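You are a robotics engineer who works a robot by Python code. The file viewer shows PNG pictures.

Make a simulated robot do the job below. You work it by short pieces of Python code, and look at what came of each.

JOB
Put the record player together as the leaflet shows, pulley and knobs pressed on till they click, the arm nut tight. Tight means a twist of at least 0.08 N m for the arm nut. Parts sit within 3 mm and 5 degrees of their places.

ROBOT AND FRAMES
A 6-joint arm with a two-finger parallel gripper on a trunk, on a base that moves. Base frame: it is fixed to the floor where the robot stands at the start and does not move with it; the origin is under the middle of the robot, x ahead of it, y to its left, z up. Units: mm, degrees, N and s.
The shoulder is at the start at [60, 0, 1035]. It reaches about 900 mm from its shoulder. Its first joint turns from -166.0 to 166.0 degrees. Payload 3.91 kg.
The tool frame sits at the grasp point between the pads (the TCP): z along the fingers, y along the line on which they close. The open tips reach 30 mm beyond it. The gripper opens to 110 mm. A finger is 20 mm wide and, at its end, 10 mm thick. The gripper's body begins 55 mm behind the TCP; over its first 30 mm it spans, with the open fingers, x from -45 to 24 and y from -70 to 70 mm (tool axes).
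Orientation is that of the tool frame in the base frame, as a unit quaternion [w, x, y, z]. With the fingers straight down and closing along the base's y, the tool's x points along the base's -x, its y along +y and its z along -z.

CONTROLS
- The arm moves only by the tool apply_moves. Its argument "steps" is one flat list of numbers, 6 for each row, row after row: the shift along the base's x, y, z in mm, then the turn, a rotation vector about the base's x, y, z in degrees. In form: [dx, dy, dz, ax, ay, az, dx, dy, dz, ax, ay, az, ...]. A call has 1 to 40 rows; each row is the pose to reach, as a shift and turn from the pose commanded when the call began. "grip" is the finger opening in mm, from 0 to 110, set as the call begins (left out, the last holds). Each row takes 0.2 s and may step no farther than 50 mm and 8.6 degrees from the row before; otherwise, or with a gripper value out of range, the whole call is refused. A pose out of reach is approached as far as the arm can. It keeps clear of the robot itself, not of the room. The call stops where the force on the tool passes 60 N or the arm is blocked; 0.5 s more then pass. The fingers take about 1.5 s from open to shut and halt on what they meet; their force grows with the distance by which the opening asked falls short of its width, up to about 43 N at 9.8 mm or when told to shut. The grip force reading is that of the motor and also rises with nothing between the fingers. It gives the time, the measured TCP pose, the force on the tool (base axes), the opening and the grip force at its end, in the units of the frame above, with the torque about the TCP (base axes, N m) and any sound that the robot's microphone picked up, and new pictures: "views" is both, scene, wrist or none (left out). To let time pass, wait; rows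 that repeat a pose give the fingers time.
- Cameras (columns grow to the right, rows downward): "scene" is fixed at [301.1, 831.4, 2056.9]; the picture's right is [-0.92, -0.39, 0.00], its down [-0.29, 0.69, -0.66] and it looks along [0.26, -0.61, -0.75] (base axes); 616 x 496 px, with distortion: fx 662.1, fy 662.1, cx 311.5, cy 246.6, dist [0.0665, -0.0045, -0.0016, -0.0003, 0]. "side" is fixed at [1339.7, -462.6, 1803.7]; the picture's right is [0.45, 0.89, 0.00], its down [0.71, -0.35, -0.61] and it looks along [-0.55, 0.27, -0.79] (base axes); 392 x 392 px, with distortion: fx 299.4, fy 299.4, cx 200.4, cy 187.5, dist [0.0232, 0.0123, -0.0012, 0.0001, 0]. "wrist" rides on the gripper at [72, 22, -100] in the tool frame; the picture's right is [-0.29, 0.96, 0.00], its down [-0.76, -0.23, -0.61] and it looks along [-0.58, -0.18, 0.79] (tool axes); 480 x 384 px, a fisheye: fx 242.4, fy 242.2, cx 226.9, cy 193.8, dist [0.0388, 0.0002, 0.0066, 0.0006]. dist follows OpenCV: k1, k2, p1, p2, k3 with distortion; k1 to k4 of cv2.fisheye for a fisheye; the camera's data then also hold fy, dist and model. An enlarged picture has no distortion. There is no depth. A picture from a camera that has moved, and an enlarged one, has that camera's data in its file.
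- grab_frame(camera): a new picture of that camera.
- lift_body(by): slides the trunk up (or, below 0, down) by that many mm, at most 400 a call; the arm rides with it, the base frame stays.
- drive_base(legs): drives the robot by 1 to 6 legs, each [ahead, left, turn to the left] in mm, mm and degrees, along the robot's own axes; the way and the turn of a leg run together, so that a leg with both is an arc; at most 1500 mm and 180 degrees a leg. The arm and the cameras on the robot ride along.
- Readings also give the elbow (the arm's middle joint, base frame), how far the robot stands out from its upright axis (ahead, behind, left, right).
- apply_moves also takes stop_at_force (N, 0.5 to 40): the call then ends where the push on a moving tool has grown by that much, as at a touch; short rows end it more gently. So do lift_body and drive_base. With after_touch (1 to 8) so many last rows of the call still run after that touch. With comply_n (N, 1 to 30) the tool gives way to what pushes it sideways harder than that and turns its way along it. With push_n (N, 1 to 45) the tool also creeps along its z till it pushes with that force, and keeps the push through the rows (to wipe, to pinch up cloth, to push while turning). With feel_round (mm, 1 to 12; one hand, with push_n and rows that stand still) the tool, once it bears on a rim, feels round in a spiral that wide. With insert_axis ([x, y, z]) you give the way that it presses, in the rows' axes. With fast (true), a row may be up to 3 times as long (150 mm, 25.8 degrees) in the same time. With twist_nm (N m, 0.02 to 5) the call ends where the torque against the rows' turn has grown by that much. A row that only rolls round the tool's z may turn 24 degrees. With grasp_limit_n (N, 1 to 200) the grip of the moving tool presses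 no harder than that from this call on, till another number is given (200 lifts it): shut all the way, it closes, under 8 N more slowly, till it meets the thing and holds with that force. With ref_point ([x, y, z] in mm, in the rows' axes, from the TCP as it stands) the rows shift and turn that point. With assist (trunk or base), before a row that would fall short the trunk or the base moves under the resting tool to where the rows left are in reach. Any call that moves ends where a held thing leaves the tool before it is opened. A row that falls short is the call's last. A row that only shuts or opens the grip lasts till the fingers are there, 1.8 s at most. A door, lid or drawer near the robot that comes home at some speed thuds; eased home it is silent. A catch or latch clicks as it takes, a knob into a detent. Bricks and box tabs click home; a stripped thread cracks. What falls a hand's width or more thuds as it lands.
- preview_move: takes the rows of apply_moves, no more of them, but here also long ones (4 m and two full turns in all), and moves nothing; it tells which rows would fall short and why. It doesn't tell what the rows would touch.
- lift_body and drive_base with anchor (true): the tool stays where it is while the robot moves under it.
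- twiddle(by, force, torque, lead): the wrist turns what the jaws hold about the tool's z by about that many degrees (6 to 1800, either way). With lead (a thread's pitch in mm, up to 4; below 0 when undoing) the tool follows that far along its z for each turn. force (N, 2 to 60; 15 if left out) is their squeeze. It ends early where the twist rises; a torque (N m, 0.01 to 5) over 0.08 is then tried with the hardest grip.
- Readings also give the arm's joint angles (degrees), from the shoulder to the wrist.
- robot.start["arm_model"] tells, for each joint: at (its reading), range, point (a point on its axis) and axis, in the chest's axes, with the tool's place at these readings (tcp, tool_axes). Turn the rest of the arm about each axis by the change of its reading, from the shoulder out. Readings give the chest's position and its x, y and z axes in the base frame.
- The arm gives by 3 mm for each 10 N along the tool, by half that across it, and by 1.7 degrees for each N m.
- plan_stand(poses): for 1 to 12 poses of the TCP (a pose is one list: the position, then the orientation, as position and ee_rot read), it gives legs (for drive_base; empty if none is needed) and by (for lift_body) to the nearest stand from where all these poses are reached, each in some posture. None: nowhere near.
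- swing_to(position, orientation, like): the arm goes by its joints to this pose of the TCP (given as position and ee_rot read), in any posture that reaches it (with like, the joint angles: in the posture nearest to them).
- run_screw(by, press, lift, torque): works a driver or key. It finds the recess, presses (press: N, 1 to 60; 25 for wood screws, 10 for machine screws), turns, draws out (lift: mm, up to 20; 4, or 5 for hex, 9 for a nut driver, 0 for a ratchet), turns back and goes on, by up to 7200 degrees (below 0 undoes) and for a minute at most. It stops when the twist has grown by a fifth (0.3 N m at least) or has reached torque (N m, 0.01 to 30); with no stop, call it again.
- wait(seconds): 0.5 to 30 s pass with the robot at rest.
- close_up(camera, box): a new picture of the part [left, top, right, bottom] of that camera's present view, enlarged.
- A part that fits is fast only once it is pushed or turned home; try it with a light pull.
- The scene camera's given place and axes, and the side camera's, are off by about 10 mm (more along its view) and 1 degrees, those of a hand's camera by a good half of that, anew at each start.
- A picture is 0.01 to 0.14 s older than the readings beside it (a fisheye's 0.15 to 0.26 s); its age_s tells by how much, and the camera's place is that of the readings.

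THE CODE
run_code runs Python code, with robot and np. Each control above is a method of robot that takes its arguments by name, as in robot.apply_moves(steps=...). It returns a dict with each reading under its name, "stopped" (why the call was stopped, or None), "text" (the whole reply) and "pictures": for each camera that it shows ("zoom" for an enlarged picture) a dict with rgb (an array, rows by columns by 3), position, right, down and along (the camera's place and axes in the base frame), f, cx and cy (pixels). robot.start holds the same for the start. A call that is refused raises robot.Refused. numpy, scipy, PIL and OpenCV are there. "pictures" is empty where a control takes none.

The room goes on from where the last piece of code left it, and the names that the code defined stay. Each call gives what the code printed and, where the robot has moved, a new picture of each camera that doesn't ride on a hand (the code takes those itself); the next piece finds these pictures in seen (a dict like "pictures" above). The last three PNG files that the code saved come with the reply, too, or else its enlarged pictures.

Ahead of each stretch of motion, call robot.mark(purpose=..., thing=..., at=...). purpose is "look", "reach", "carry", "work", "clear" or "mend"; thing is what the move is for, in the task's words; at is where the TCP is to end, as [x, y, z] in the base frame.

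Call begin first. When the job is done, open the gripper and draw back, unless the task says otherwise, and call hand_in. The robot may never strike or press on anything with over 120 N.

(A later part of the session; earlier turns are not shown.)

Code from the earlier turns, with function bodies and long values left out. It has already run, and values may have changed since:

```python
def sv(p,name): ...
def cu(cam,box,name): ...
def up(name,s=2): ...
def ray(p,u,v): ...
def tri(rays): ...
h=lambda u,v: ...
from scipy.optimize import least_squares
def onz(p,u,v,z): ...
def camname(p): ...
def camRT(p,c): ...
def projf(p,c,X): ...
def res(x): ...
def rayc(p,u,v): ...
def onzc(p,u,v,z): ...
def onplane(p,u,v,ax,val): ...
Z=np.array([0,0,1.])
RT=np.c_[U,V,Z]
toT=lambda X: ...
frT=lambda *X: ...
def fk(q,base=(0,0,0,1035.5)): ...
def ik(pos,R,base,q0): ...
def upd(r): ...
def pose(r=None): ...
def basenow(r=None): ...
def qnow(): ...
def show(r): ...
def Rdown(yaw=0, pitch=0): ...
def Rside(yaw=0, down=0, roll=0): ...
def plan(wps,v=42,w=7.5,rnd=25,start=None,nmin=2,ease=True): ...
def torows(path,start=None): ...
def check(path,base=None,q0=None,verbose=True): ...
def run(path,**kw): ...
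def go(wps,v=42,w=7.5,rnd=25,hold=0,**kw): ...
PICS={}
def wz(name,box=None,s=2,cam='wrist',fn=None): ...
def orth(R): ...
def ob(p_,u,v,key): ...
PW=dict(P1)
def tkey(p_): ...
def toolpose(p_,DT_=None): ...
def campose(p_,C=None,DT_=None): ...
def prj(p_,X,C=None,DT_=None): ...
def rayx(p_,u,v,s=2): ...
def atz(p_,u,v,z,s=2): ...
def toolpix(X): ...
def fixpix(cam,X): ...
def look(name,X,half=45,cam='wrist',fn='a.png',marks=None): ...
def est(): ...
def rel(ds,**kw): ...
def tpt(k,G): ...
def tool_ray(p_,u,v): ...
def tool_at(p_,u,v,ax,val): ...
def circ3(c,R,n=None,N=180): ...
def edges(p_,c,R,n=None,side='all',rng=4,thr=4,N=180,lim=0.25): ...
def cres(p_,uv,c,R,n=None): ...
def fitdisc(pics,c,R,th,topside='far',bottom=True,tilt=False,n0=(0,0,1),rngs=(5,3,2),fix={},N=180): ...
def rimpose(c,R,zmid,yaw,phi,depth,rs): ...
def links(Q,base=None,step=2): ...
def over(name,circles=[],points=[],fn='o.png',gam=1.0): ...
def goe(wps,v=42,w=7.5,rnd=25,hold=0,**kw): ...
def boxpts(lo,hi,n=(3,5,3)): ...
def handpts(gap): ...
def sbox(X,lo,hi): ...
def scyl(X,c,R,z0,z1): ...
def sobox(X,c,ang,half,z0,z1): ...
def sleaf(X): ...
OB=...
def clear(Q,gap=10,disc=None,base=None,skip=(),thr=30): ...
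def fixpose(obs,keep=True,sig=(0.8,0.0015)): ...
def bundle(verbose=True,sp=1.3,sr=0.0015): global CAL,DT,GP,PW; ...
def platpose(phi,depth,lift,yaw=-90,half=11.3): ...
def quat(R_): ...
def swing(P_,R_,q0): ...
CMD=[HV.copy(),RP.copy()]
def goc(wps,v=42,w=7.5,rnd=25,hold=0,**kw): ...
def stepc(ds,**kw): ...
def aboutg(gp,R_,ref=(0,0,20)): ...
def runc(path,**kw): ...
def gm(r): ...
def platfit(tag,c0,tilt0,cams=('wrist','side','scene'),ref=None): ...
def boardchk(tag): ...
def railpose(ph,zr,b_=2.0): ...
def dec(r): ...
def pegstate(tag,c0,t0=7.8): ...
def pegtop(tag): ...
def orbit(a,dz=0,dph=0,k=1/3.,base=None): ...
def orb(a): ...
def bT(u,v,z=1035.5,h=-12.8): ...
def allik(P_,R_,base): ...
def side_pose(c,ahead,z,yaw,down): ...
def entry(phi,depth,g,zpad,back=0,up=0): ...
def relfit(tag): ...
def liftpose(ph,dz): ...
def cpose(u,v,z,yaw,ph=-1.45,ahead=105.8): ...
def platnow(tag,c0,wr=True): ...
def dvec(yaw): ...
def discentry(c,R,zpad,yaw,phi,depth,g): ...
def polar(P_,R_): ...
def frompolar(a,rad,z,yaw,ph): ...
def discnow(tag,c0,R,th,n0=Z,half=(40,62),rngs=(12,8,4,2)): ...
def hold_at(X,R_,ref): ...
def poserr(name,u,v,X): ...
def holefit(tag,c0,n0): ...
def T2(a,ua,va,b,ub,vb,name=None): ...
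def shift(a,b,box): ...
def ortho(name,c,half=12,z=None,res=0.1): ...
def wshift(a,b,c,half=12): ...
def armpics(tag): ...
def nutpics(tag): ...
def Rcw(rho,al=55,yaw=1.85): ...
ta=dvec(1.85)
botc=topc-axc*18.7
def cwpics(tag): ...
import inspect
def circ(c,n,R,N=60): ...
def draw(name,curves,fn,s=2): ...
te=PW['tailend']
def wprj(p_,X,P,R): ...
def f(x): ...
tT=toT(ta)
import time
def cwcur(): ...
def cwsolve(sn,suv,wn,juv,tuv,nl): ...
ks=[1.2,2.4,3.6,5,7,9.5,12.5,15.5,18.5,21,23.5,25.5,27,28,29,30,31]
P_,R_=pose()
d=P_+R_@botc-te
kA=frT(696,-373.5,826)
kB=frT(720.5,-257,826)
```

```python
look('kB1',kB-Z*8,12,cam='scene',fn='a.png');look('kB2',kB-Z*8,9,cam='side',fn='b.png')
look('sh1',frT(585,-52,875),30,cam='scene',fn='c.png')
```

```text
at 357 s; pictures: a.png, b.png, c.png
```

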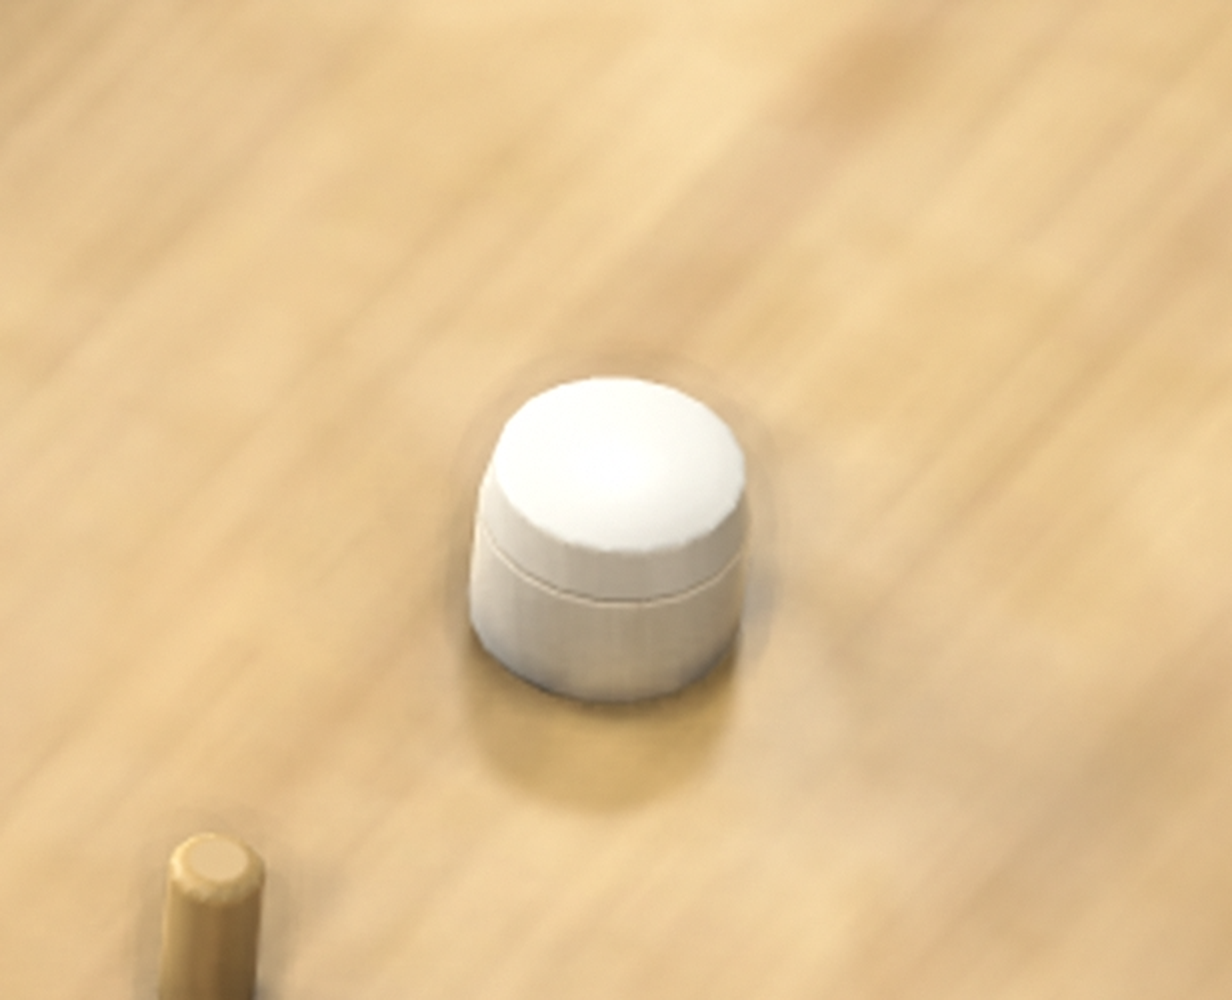

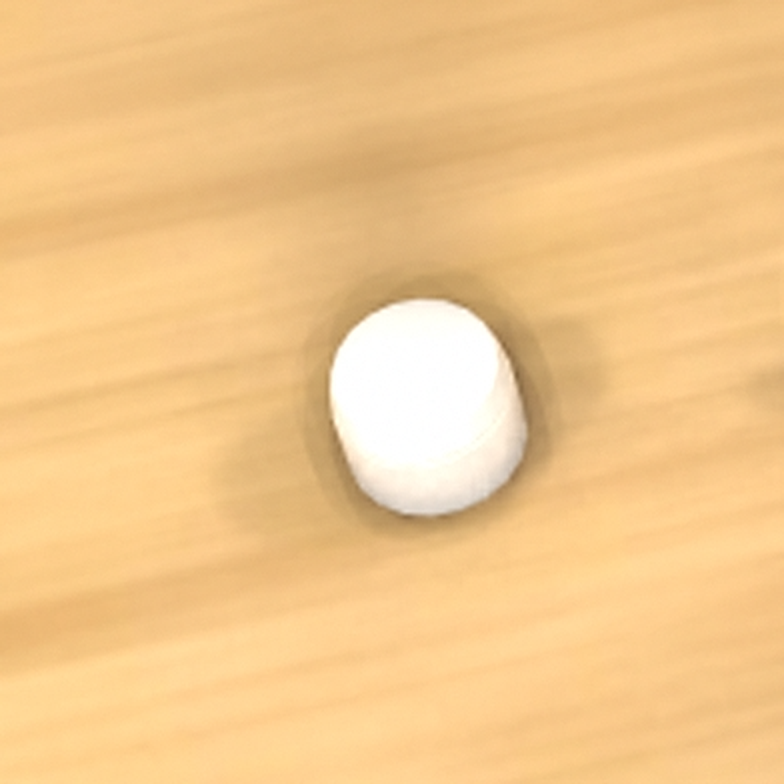

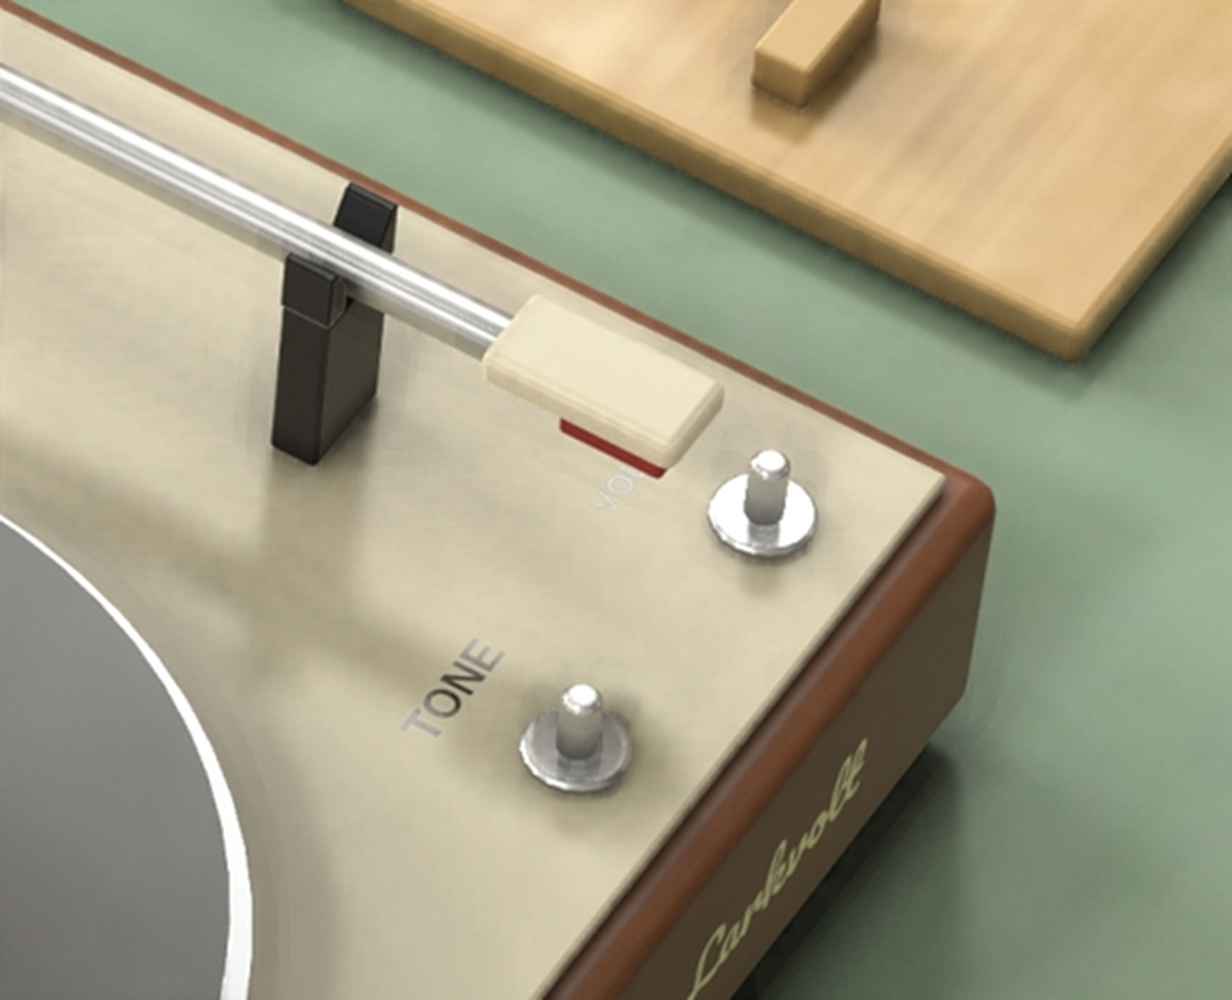

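```python
T2('kA1',634,451,'kA2',378,384,'kA');T2('kB1',620,464,'kB2',415,379,'kB')
for n,a in (('kA',('kA1','kA2')),('kB',('kB1','kB2'))):
    c,R_,th,nv=fitdisc(list(a),PW[n],11.0,17,topside='far',bottom=False,rngs=(6,4,2));PW[n+'f']=c
for u,v in ((770,460),(581,695)): print('shaft',toT(atz('sh1',u,v,870.1)))
for u,v in ((762,513),(576,746)): print('disc',toT(atz('sh1',u,v,859.2)))
for u,v in ((535,295),(724,385),(673,447),(484,355)): print('head',toT(atz('sh1',u,v,895.5)))
look('sh2',frT(585,-52,875),20,cam='side',fn='b.png')
for n,fn in (('kA1','a.png'),('kB1','c.png')):
    c=PW[n[:2]+'f'];draw(n,[(circ(c,Z,11),(0,0,255)),(circ(c-Z*6,Z,12),(0,255,0)),(circ(c-Z*18,Z,12),(255,0,0))],fn)
print(list(OB))
```

```text
kA [ 697.36 -374.61  824.42] 0.49
kB [ 721.54 -257.02  824.38] 0.46
disc c [ 696.71 -373.96  825.53] R 10.43 th 17.00 n [-0.0, 0.0, 1.0] npts [88, 88] med 0.04
disc c [ 720.88 -256.5   825.44] R 10.42 th 17.00 n [-0.0, 0.0, 1.0] npts [87, 87] med 0.03
shaft [575.82 -75.72 870.1 ]
shaft [574.1  -22.59 870.1 ]
disc [575.57 -75.11 859.2 ]
disc [573.78 -22.44 859.2 ]
head [609.34 -61.97 895.5 ]
head [578.75 -63.55 895.5 ]
head [578.36 -49.42 895.5 ]
head [609.   -48.07 895.5 ]
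['table', 'board', 'plinth', 'leaflet', 'platter', 'record', 'matstand', 'post', 'rest', 'spindle', 'shafts', 'tonearm', 'cw', 'knobA', 'knobB', 'plastand']
at 357 s; pictures: b.png, a.png, c.png
```

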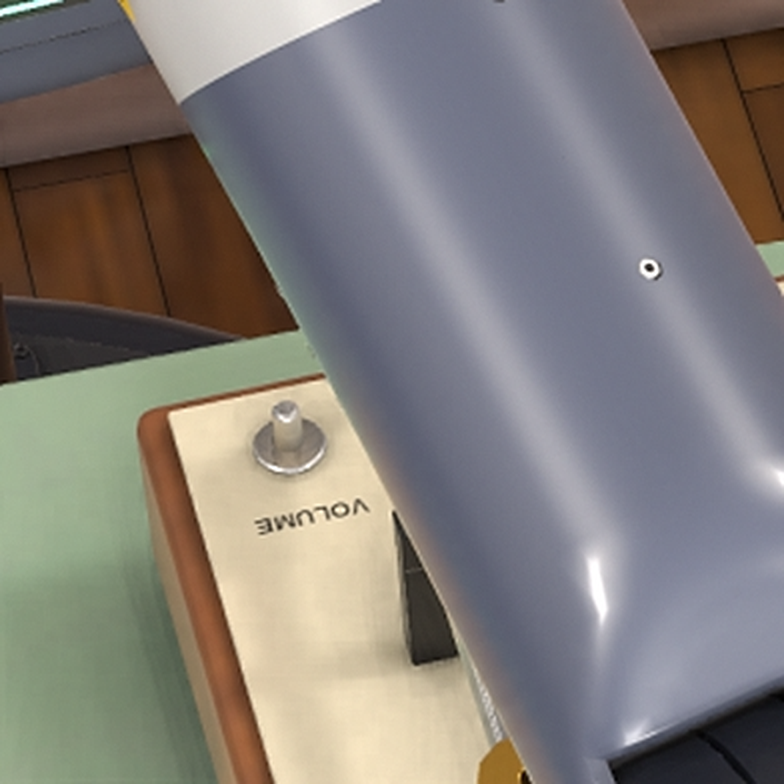

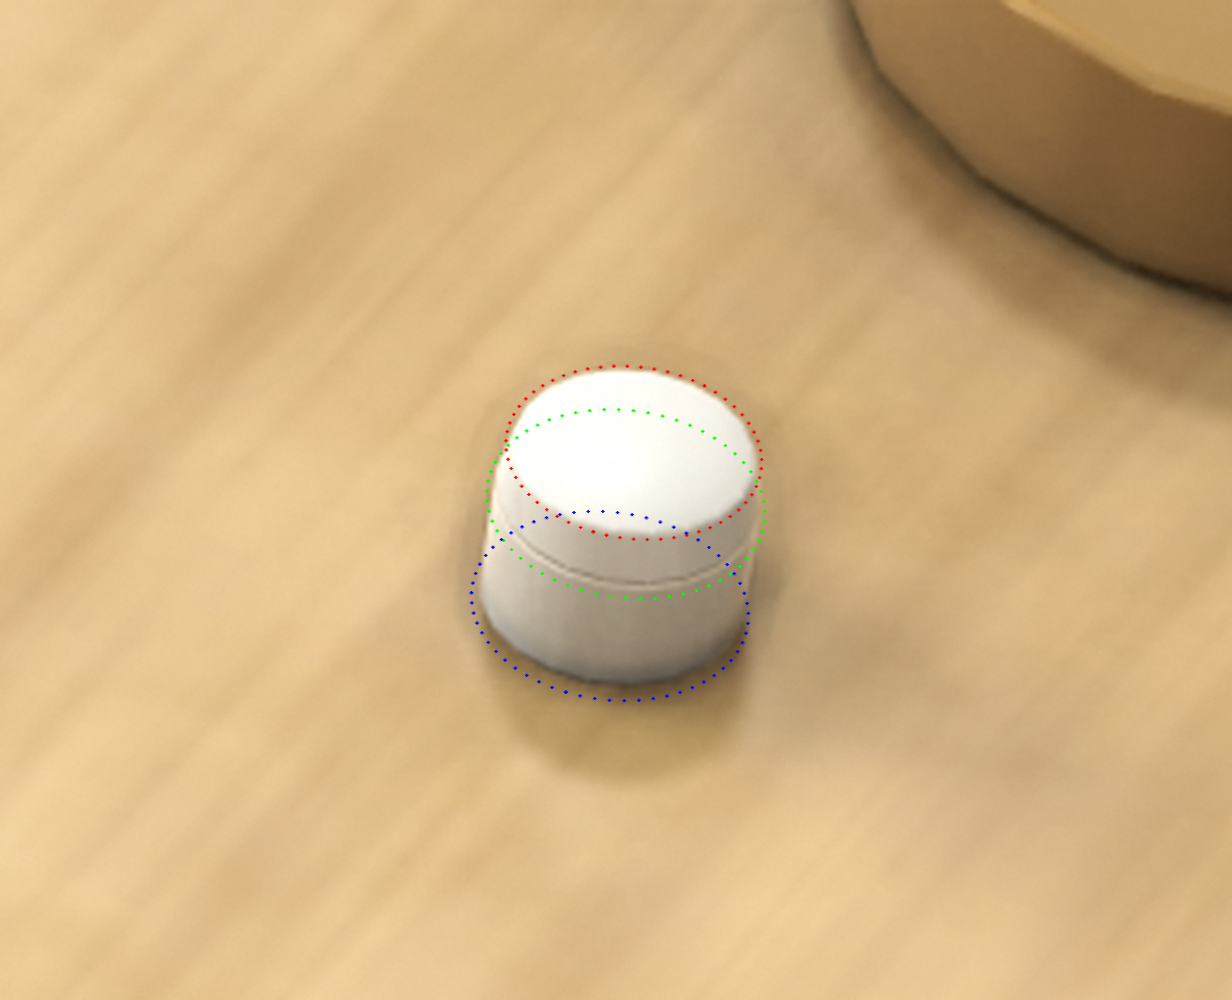

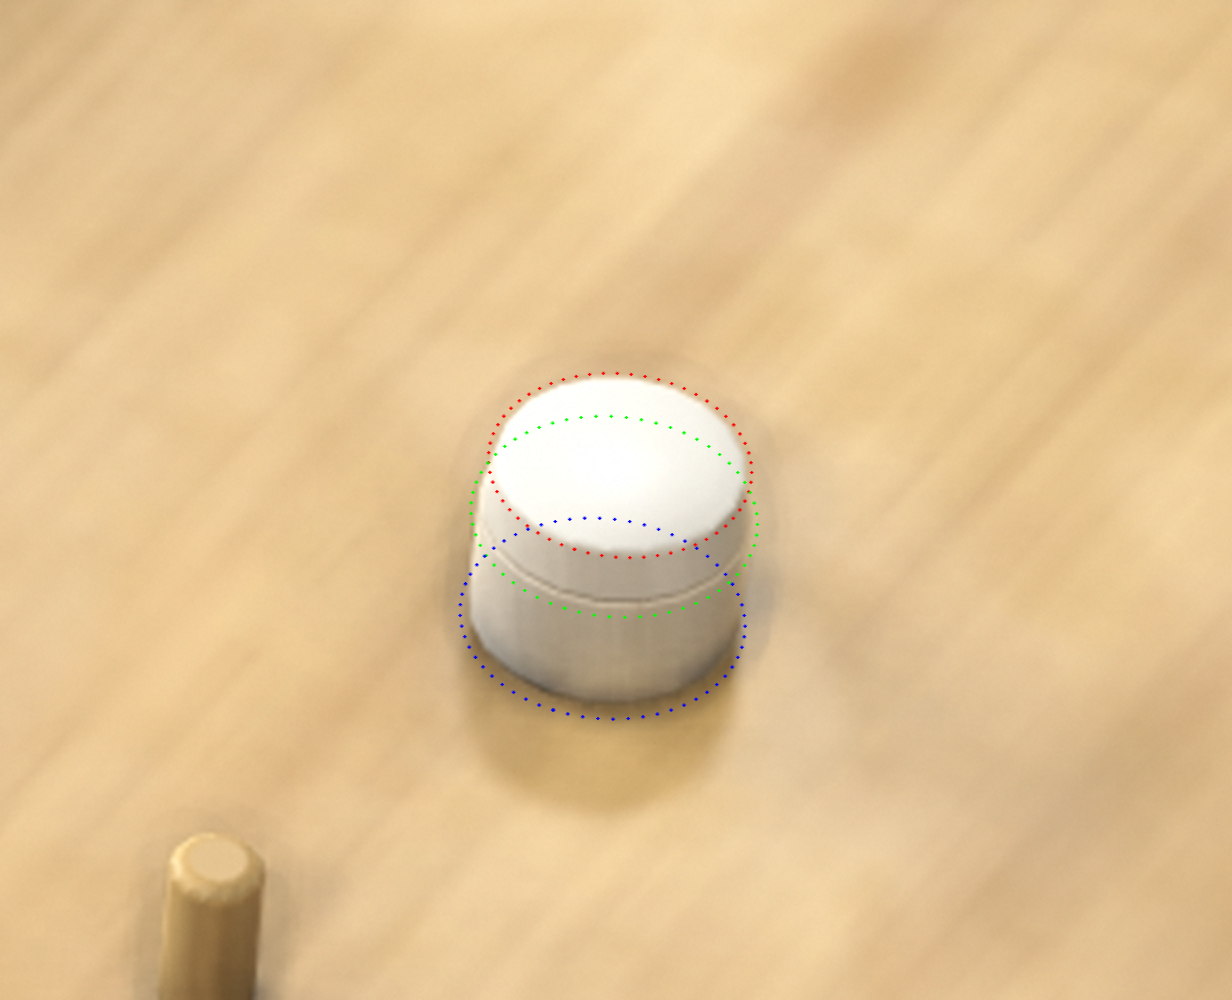

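```python
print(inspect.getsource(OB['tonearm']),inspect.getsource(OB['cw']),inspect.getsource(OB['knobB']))
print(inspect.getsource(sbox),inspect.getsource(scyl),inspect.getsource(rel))
print(toT(atz('kB1',216,862,832)))
import linecache
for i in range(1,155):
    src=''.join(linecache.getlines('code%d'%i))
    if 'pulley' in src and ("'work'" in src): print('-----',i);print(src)
```

```text
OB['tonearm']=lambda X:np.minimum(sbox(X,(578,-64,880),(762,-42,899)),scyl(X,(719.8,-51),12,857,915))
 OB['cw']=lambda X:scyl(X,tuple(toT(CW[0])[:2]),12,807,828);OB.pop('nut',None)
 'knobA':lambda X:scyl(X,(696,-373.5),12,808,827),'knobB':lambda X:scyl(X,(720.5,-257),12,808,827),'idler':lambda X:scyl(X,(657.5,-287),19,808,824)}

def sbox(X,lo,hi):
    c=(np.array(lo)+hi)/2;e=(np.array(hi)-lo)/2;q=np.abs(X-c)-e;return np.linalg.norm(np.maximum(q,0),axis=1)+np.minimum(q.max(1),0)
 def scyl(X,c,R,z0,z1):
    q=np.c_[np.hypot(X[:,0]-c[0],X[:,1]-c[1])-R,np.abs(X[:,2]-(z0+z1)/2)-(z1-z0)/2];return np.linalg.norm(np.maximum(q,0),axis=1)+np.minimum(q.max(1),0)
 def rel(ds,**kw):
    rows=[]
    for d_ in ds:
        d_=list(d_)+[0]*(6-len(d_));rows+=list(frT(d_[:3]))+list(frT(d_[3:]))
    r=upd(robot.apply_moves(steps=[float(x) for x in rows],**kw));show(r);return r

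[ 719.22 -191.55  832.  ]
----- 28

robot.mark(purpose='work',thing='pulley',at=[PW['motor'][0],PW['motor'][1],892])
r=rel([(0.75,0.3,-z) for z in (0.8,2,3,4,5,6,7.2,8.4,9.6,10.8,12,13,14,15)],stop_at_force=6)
at 357 s; pictures: none, as the robot has not moved
```

```python
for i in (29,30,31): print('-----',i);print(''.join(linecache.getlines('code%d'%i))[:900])
OB['cw']=lambda X:sbox(X,(733,-62.5,880),(762,-38,904))
OB['peg']=lambda X:scyl(X,(719.2,-191.5),5,808,833)
OB['tonearm']=lambda X:np.minimum.reduce([sbox(X,(578,-64,881),(610,-47.5,896)),sbox(X,(608,-59,888),(712,-47,896.5)),scyl(X,(719.8,-51),12,857,915)])
kB=PW['kBf'];kA=PW['kAf'];RkB=Rdown(95);RkA=Rdown(63)
c0=toT(CMD[0])
wps=[(frT(c0[0]+5,c0[1],c0[2]+22),CMD[1]),(frT(c0[0]+2,c0[1]-12,c0[2]+55),Rdown(172,27)),(frT(738,-190,945),Rdown(125,8)),(frT(*toT(kB)[:2],905),RkB),(frT(*toT(kB)[:2],868),RkB)]
path=plan(wps,v=40,w=7.5,rnd=18,start=tuple(CMD))
Q,e=check(path);clear(Q,gap=38,thr=25,skip=('knobB',))
for i in range(0,8): print(i,toT(path[i][0]))
```

```text
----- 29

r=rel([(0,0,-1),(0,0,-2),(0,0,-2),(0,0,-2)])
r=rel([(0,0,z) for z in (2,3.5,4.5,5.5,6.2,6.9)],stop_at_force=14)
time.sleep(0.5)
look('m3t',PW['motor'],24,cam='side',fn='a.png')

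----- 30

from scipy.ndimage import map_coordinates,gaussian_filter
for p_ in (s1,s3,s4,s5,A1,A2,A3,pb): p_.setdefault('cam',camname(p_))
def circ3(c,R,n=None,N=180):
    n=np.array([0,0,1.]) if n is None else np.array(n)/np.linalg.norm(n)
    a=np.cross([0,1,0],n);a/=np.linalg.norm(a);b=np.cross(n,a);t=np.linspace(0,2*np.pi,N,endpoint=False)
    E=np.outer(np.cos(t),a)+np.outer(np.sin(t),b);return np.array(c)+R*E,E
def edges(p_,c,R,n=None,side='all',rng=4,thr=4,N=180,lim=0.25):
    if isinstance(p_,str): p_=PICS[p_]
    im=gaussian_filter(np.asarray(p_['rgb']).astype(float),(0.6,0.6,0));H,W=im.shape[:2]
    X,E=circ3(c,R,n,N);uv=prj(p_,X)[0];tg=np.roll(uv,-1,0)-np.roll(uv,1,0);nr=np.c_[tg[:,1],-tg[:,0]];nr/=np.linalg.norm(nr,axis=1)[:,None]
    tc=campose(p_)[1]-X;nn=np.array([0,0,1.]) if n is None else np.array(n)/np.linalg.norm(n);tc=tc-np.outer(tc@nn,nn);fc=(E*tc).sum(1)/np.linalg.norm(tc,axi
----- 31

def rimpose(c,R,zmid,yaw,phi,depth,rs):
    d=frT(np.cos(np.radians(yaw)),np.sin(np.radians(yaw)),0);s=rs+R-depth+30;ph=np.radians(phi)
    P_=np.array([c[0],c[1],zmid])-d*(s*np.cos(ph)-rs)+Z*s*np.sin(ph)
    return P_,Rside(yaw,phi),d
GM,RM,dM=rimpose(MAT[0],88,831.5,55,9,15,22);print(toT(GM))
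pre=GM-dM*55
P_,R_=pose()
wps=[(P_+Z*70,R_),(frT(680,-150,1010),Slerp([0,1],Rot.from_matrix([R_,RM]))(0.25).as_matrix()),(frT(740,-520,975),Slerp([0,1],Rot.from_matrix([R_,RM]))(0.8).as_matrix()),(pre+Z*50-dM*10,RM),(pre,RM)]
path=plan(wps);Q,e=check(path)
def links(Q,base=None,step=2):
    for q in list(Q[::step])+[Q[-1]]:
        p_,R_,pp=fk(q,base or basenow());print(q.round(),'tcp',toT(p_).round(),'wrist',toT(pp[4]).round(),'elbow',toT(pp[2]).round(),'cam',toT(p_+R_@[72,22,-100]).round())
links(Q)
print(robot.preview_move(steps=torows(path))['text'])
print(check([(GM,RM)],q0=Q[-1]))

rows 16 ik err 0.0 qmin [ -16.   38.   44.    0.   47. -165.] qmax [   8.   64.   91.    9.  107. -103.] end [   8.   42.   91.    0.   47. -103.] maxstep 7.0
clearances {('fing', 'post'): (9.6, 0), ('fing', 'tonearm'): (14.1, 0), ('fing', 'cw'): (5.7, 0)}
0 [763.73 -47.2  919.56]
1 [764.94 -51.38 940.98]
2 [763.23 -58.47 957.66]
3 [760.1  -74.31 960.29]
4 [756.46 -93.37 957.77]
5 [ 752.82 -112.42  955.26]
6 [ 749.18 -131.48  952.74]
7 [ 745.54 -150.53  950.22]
at 357 s; pictures: none, as the robot has not moved
```

```python
robot.mark(purpose='clear',thing='counterweight',at=list(wps[1][0]))
r=stepc([(0,0,0)],grip=38)
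robot.mark(purpose='reach',thing='knob',at=list(frT(*toT(kB)[:2],841)))
path=plan(wps,v=40,w=7.5,rnd=18,start=tuple(CMD))
path+=[(frT(*toT(kB)[:2],z),RkB) for z in (864,861.5,860)]
r=runc(path)
time.sleep(.6)
look('gB',kB-Z*5,55,fn='a.png',marks=['kBf']);look('gBs',kB,22,cam='scene',fn='b.png',marks=['kBf'])
look('cwz',te-ta*20,16,cam='side',fn='c.png')
```

```text
t 357.8 stop None | T [761.71 -48.   906.9 ] zT [-0.58 -0.09 -0.81] F [-1.03 -0.43 -0.1 ] M [-0.    0.01 -0.01] gap 38.2 gf 0.0 q [-15.5, 65.0, 0.0, 44.6, 3.6, 105.7, -165.1]
    ['mean force: [0.29, 0.03, -0.04]', "joints allow a turn about the tool's z of: [330.0, 0.0]"]
   cmd [761.   -47.13 907.3 ] read-cmd [ 0.7  -0.87 -0.4 ]
t 361.9 stop None | T [ 719.85 -258.39  859.8 ] zT [ 0. -0. -1.] F [0.2  0.04 0.1 ] M [-0.    0.01  0.04] gap 38.2 gf 0.1 q [8.1, 43.1, 0.0, 91.0, -0.1, 45.7, -103.8]
    ["joints allow a turn about the tool's z of: [270.0, -70.0]"]
   cmd [ 720.88 -256.5   860.  ] read-cmd [-1.03 -1.89 -0.2 ]
  pred gB kBf [485. 533.]
  pred gBs kBf [619. 521.]
at 362 s; pictures: scene, side, a.png, b.png, c.png
```

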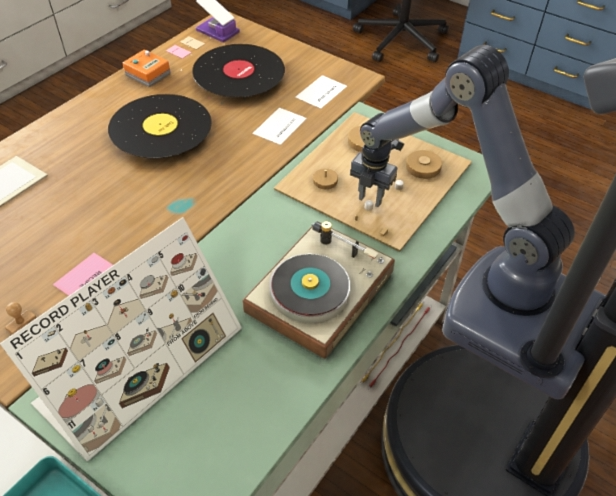

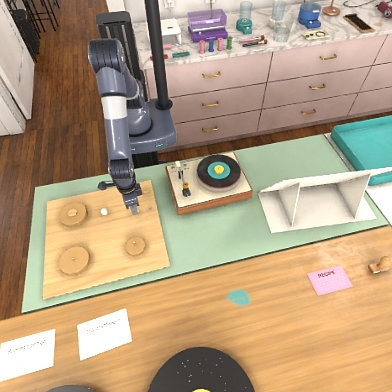

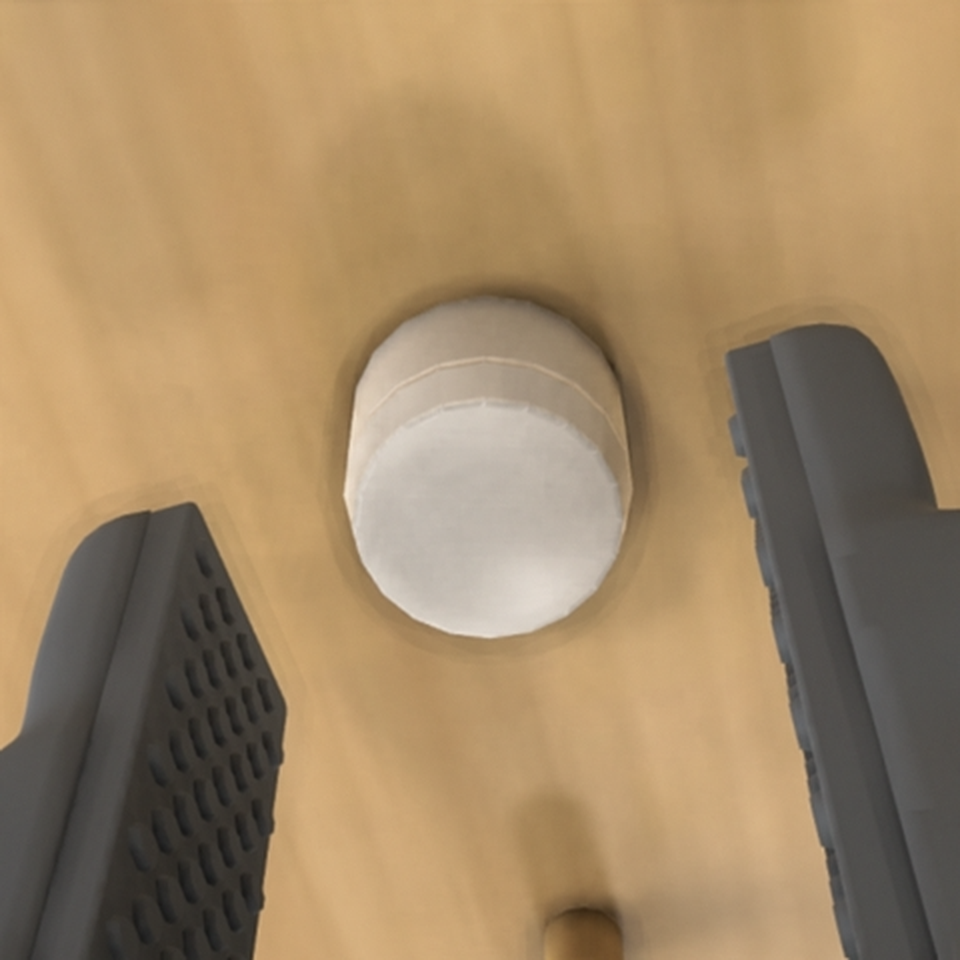

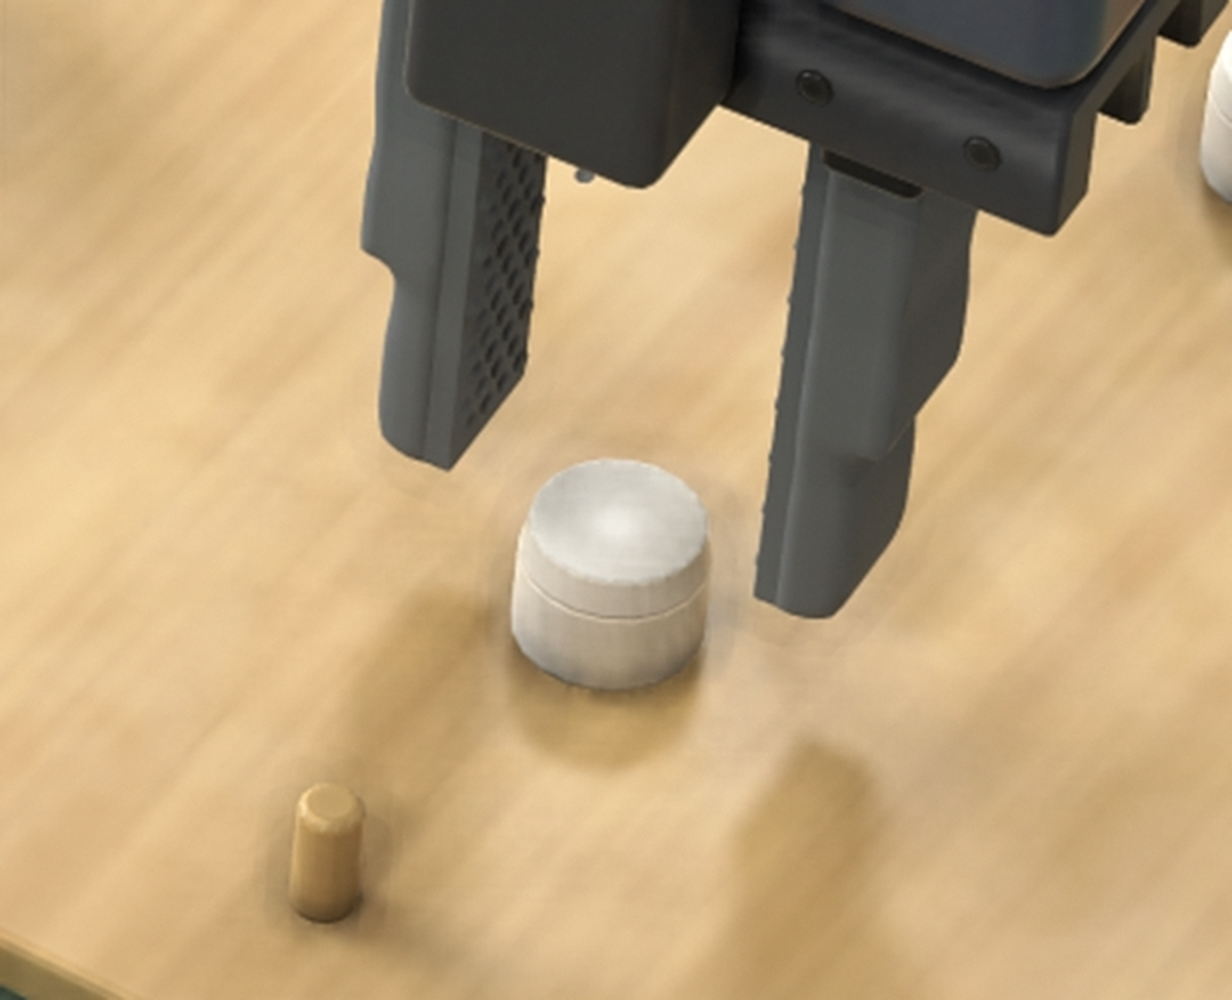

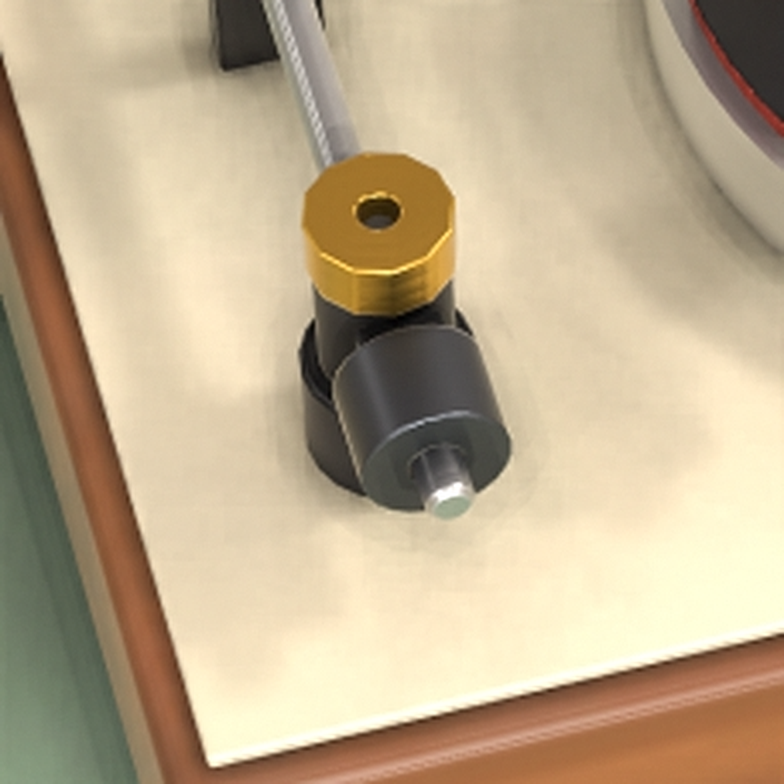

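```python
tr=poserr('gB',488.5,518.5,kB)
print('knob top in tool at z=34.6',tool_at('gB',488.5,518.5,2,34.6))
look('s3',frT(575,-49,866),14,cam='side',fn='a.png');look('s4',frT(575,-49,866),20,cam='scene',fn='b.png')
P_,R_=pose()
for s_ in (-1,1): print((prj(PICS['gBs'],P_+R_@[-10,s_*19.1,30])[0]*2+.5).round(),(prj(PICS['gBs'],P_+R_@[10,s_*19.1,30])[0]*2+.5).round())
```

```text
true [ 720.34 -257.47  860.36] minus cmd [-0.54 -0.97  0.36]
knob top in tool at z=34.6 [-0.79 -0.53 34.6 ]
[453. 480.] [531. 378.]
[745. 600.] [822. 497.]
at 362 s; pictures: a.png, b.png
```

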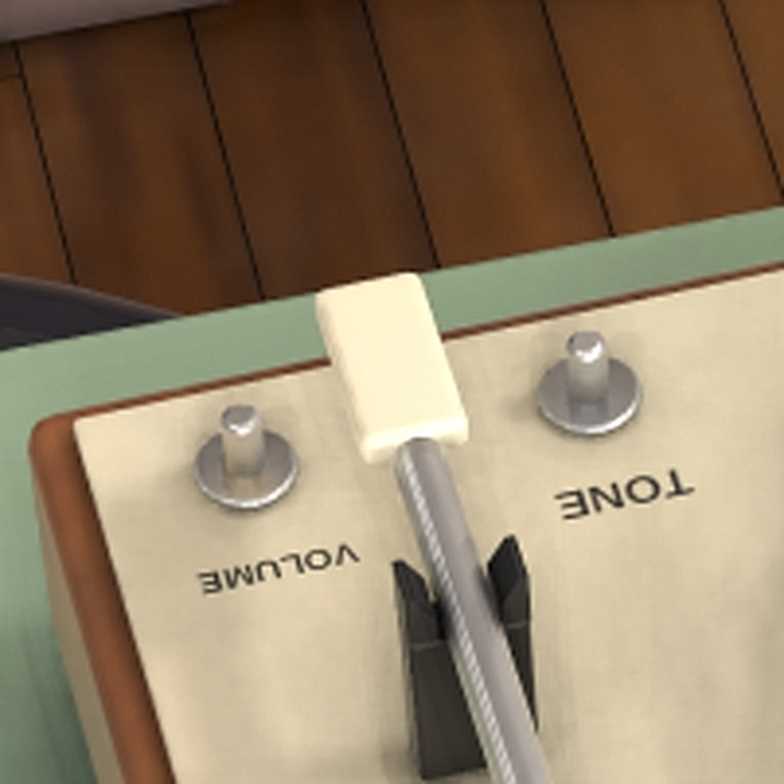

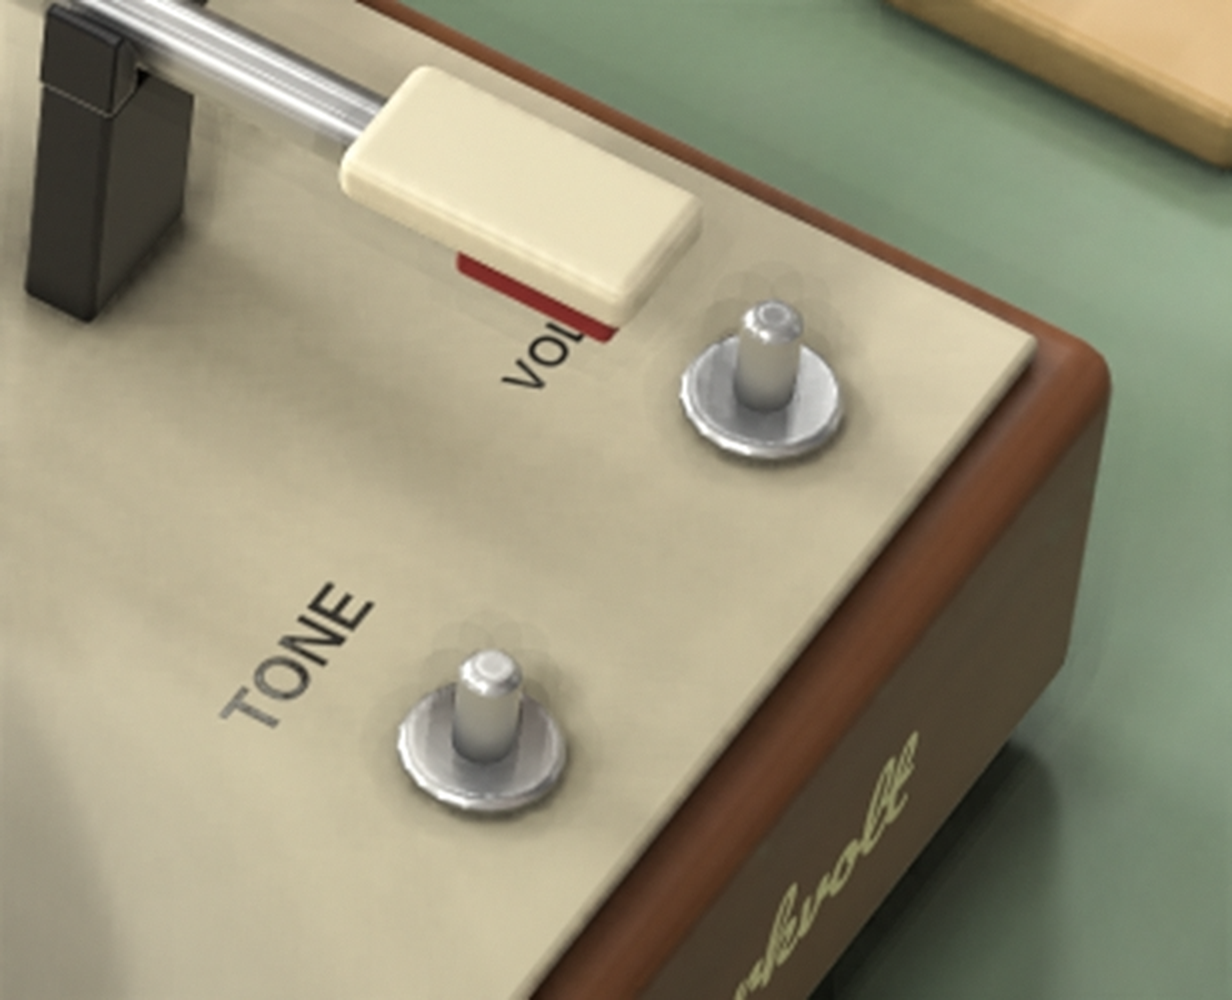

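```python
T2('s4',772,313,'s3',239,414,'vol3');T2('s4',491,663,'s3',585,342,'tone3')
T2('s4',763,392,'s3',246,465,'vold');T2('s4',482,742,'s3',589,393,'toned')
T2('s4',699,200,'s3',317,294,'hc');T2('s4',1034,340,'s3',75,421,'deckc')
r=stepc([(.3,.6,-z) for z in (4,10,15,17.8,18.6)],stop_at_force=5)
r=stepc([(0,0,0)],grip=0,grasp_limit_n=200)
time.sleep(.6)
look('hB',kB-Z*5,45,fn='a.png',marks=['kBf']);look('hBs',kB,16,cam='scene',fn='b.png',marks=['kBf'])
```

```text
vol3 [575.69 -75.6  870.56] 0.15
tone3 [574.04 -22.81 870.44] 0.02
vold [575.54 -75.53 859.04] 0.01
toned [573.92 -22.73 858.93] 0.05
hc [578.71 -62.67 896.61] 0.1
deckc [558.78 -98.55 856.93] 0.08
t 363.3 stop None | T [ 721.05 -258.23  840.6 ] zT [ 0. -0. -1.] F [-0.12  0.08  0.4 ] M [-0.01 -0.02  0.02] gap 38.2 gf 0.1 q [8.0, 45.5, 0.0, 91.1, -0.1, 43.2, -103.2]
    ["joints allow a turn about the tool's z of: [270.0, -70.0]"]
   cmd [ 721.18 -255.9   841.4 ] read-cmd [-0.13 -2.33 -0.8 ]
t 364.0 stop None | T [ 721.05 -258.23  841.1 ] zT [ 0. -0. -1.] F [1.25 1.3  1.4 ] M [ 0.03 -0.03  0.02] gap 21.3 gf 43.2 q [7.9, 45.5, 0.0, 91.0, -0.1, 43.2, -103.1]
    ['mean force: [0.06, -0.29, 0.65]', "joints allow a turn about the tool's z of: [270.0, -70.0]"]
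   cmd [ 721.18 -255.9   841.4 ] read-cmd [-0.13 -2.33 -0.3 ]
  pred hB kBf [484. 537.]
  pred hBs kBf [620. 527.]
at 364 s; pictures: scene, side, a.png, b.png
```

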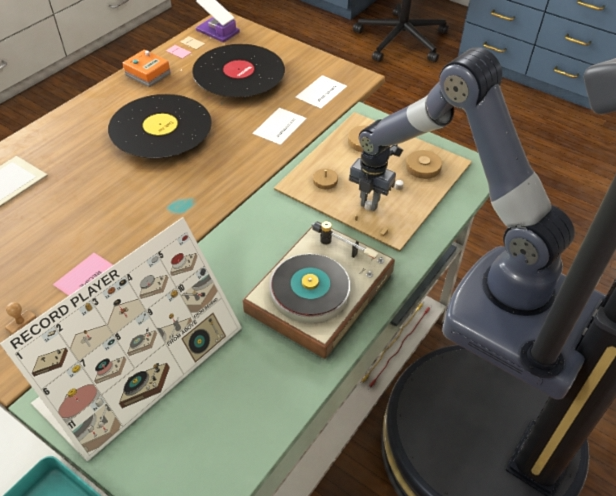

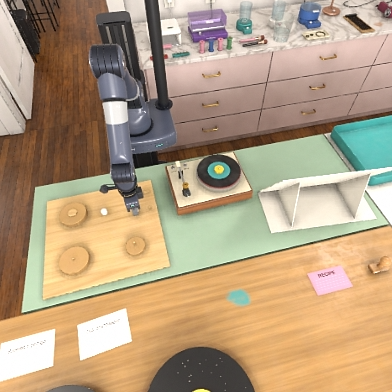

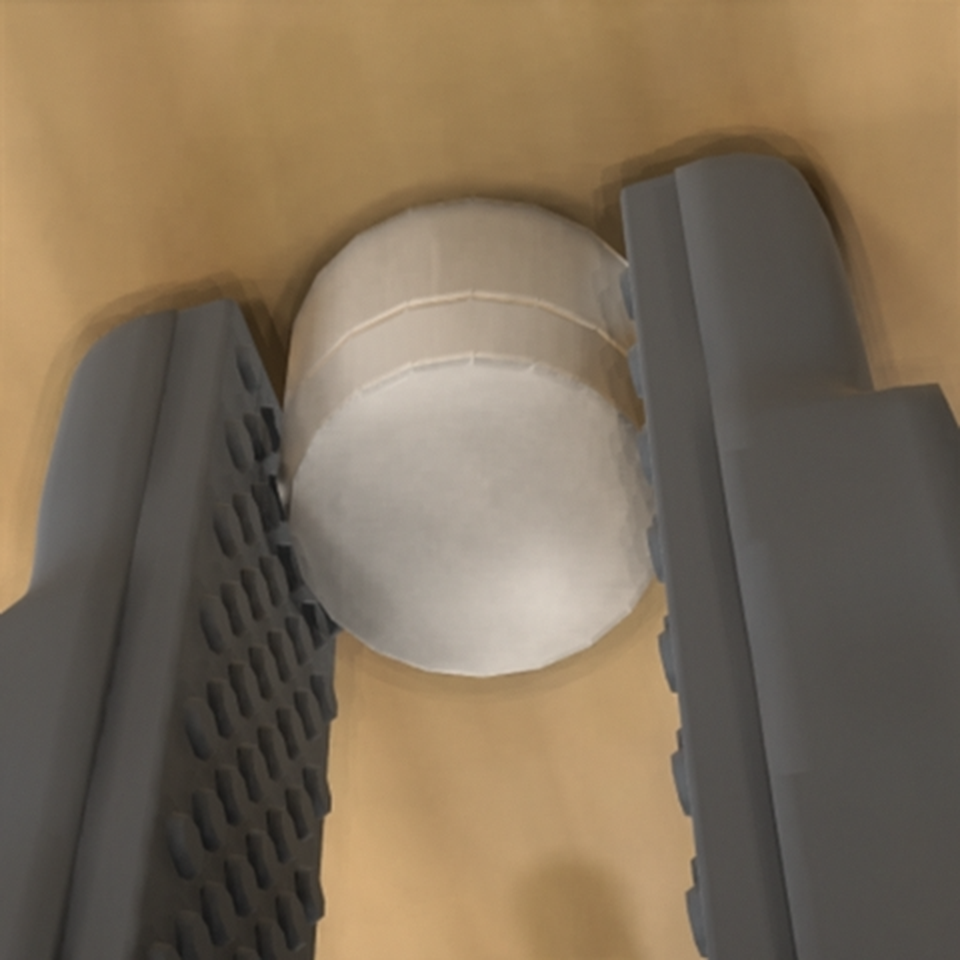

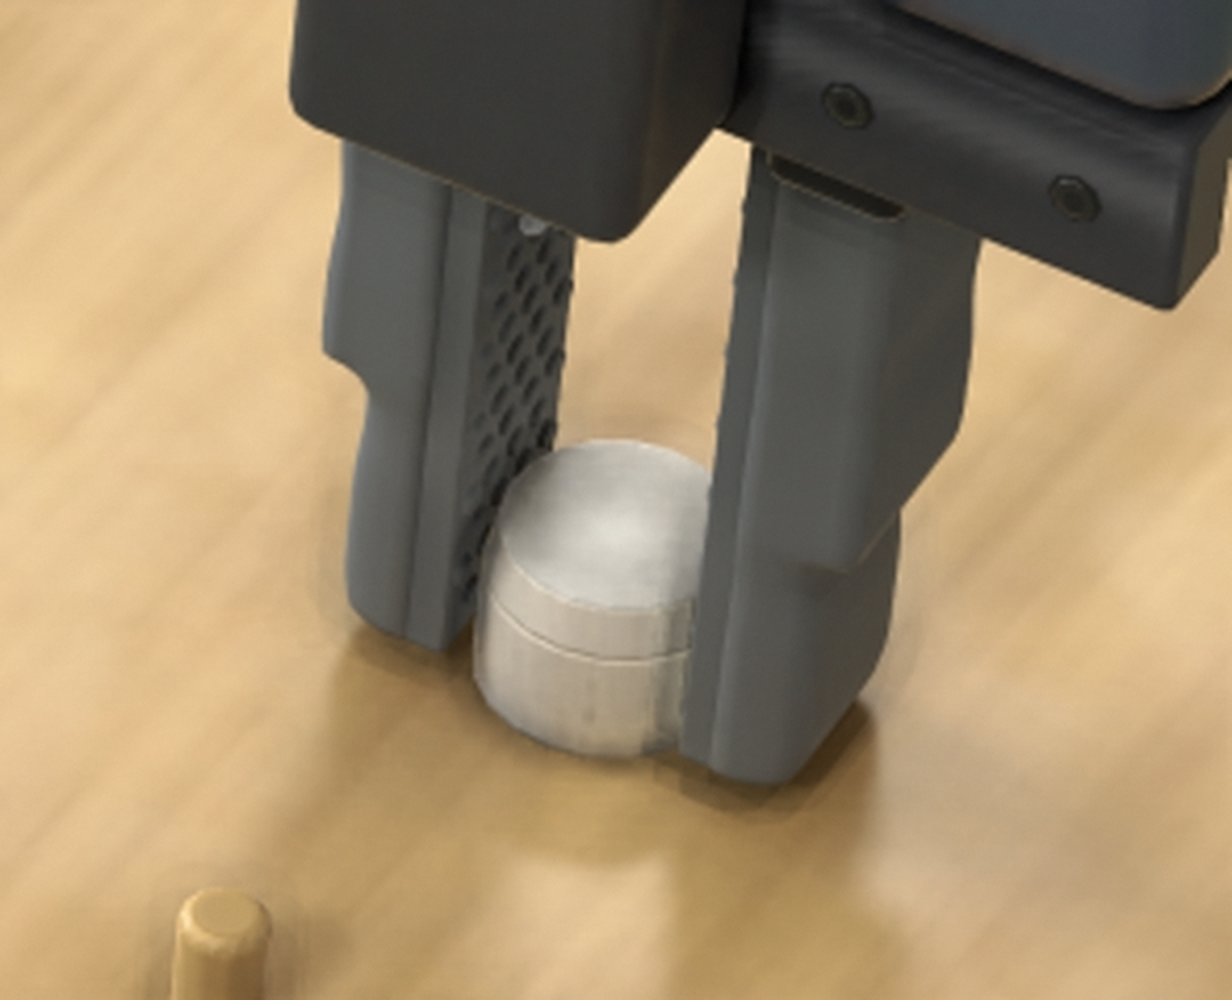

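```python
def knobfit(name,pts,Rr=10.42,z0=15.9):
    # points on the top face's rim -> centre in tool, for given tool z
    def f(x): return [np.hypot(*(tool_at(name,u,v,2,x[2])[:2]-x[:2]))-Rr for u,v in pts]+[(x[2]-z0)*.1,x[1]*.2]
    s=least_squares(f,[0,0,z0]);print('top in tool',s.x.round(2),s.fun.round(2));return s.x
ktop=knobfit('hB',[(472,359),(413,367),(362,391),(531,367),(583,388),(291,515),(300,572),(338,630),(382,657),(433,672),(487,676),(540,667),(590,644),(630,607),(654,560)])
print(tool_at('hB',470,198,2,ktop[2]+17),np.hypot(*(tool_at('hB',470,198,2,ktop[2]+17)[:2]-ktop[:2])))
kbot=ktop+[0,0,17.0]
tone=frT(573.98,-22.77,870.5);vol=frT(575.62,-75.56,870.5)
hp=hold_at(tone+Z*3,RkB,kbot);h=toT(hp[0]);c0=toT(CMD[0]);print(h)
wps=[(frT(c0[0],c0[1],875),RkB),(frT(700,-222,935),RkB),(frT(625,-105,955),RkB),(frT(h[0],h[1]+2,953),RkB),(frT(h[0],h[1],h[2]+10),RkB)]
path=plan(wps,v=38,rnd=16,start=tuple(CMD))
path+=[(hp[0]+Z*z,RkB) for z in (5,2,.5,0)]
Q,e=check(path);clear(Q,gap=23,thr=25,skip=('knobB',))
def heldclear(path,ref,R=11.5,H=17,skip=('knobB',)):
    best={}
    for i,(p_,R_) in enumerate(path):
        X=np.vstack([circ(p_+R_@(ref-[0,0,z]),R_[:,2],r_,24) for z in (0,6,12,H) for r_ in ((R if z<13 else 10.4),R/2)])@RT
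        for n,f in OB.items():
            if n in skip: continue
            d=f(X).min()
            if d<best.get(n,(25,))[0]: best[n]=(round(float(d),1),i)
    print('held',best)
heldclear(path,kbot)
```

```text
top in tool [-1.07 -0.25 16.02] [ 0.05  0.1   0.04 -0.02 -0.   -0.23 -0.11  0.16  0.08 -0.02  0.01  0.04  0.05 -0.03 -0.15  0.01 -0.05]
[10.    2.89 33.02] 11.50594982433925
[573.83 -23.86 906.52]
rows 16 ik err 0.0 qmin [ -30.   20.   91.    0.   43. -103.] qmax [  8.  44. 111.   0.  54. -65.] end [-30.  26. 111.   0.  43. -65.] maxstep 6.0
clearances {('fing', 'table'): (22.0, 0), ('fing', 'board'): (15.0, 0), ('fing', 'rest'): (22.8, 15), ('fing', 'tonearm'): (14.7, 15), ('fing', 'shafts'): (7.6, 15), ('fing', 'plinth'): (18.5, 15)}
held {'table': (19.0, 0), 'board': (12.0, 0), 'rest': (21.7, 8), 'tonearm': (13.6, 15), 'shafts': (2.5, 15), 'plinth': (15.5, 15)}
at 364 s; pictures: none, as the robot has not moved
```

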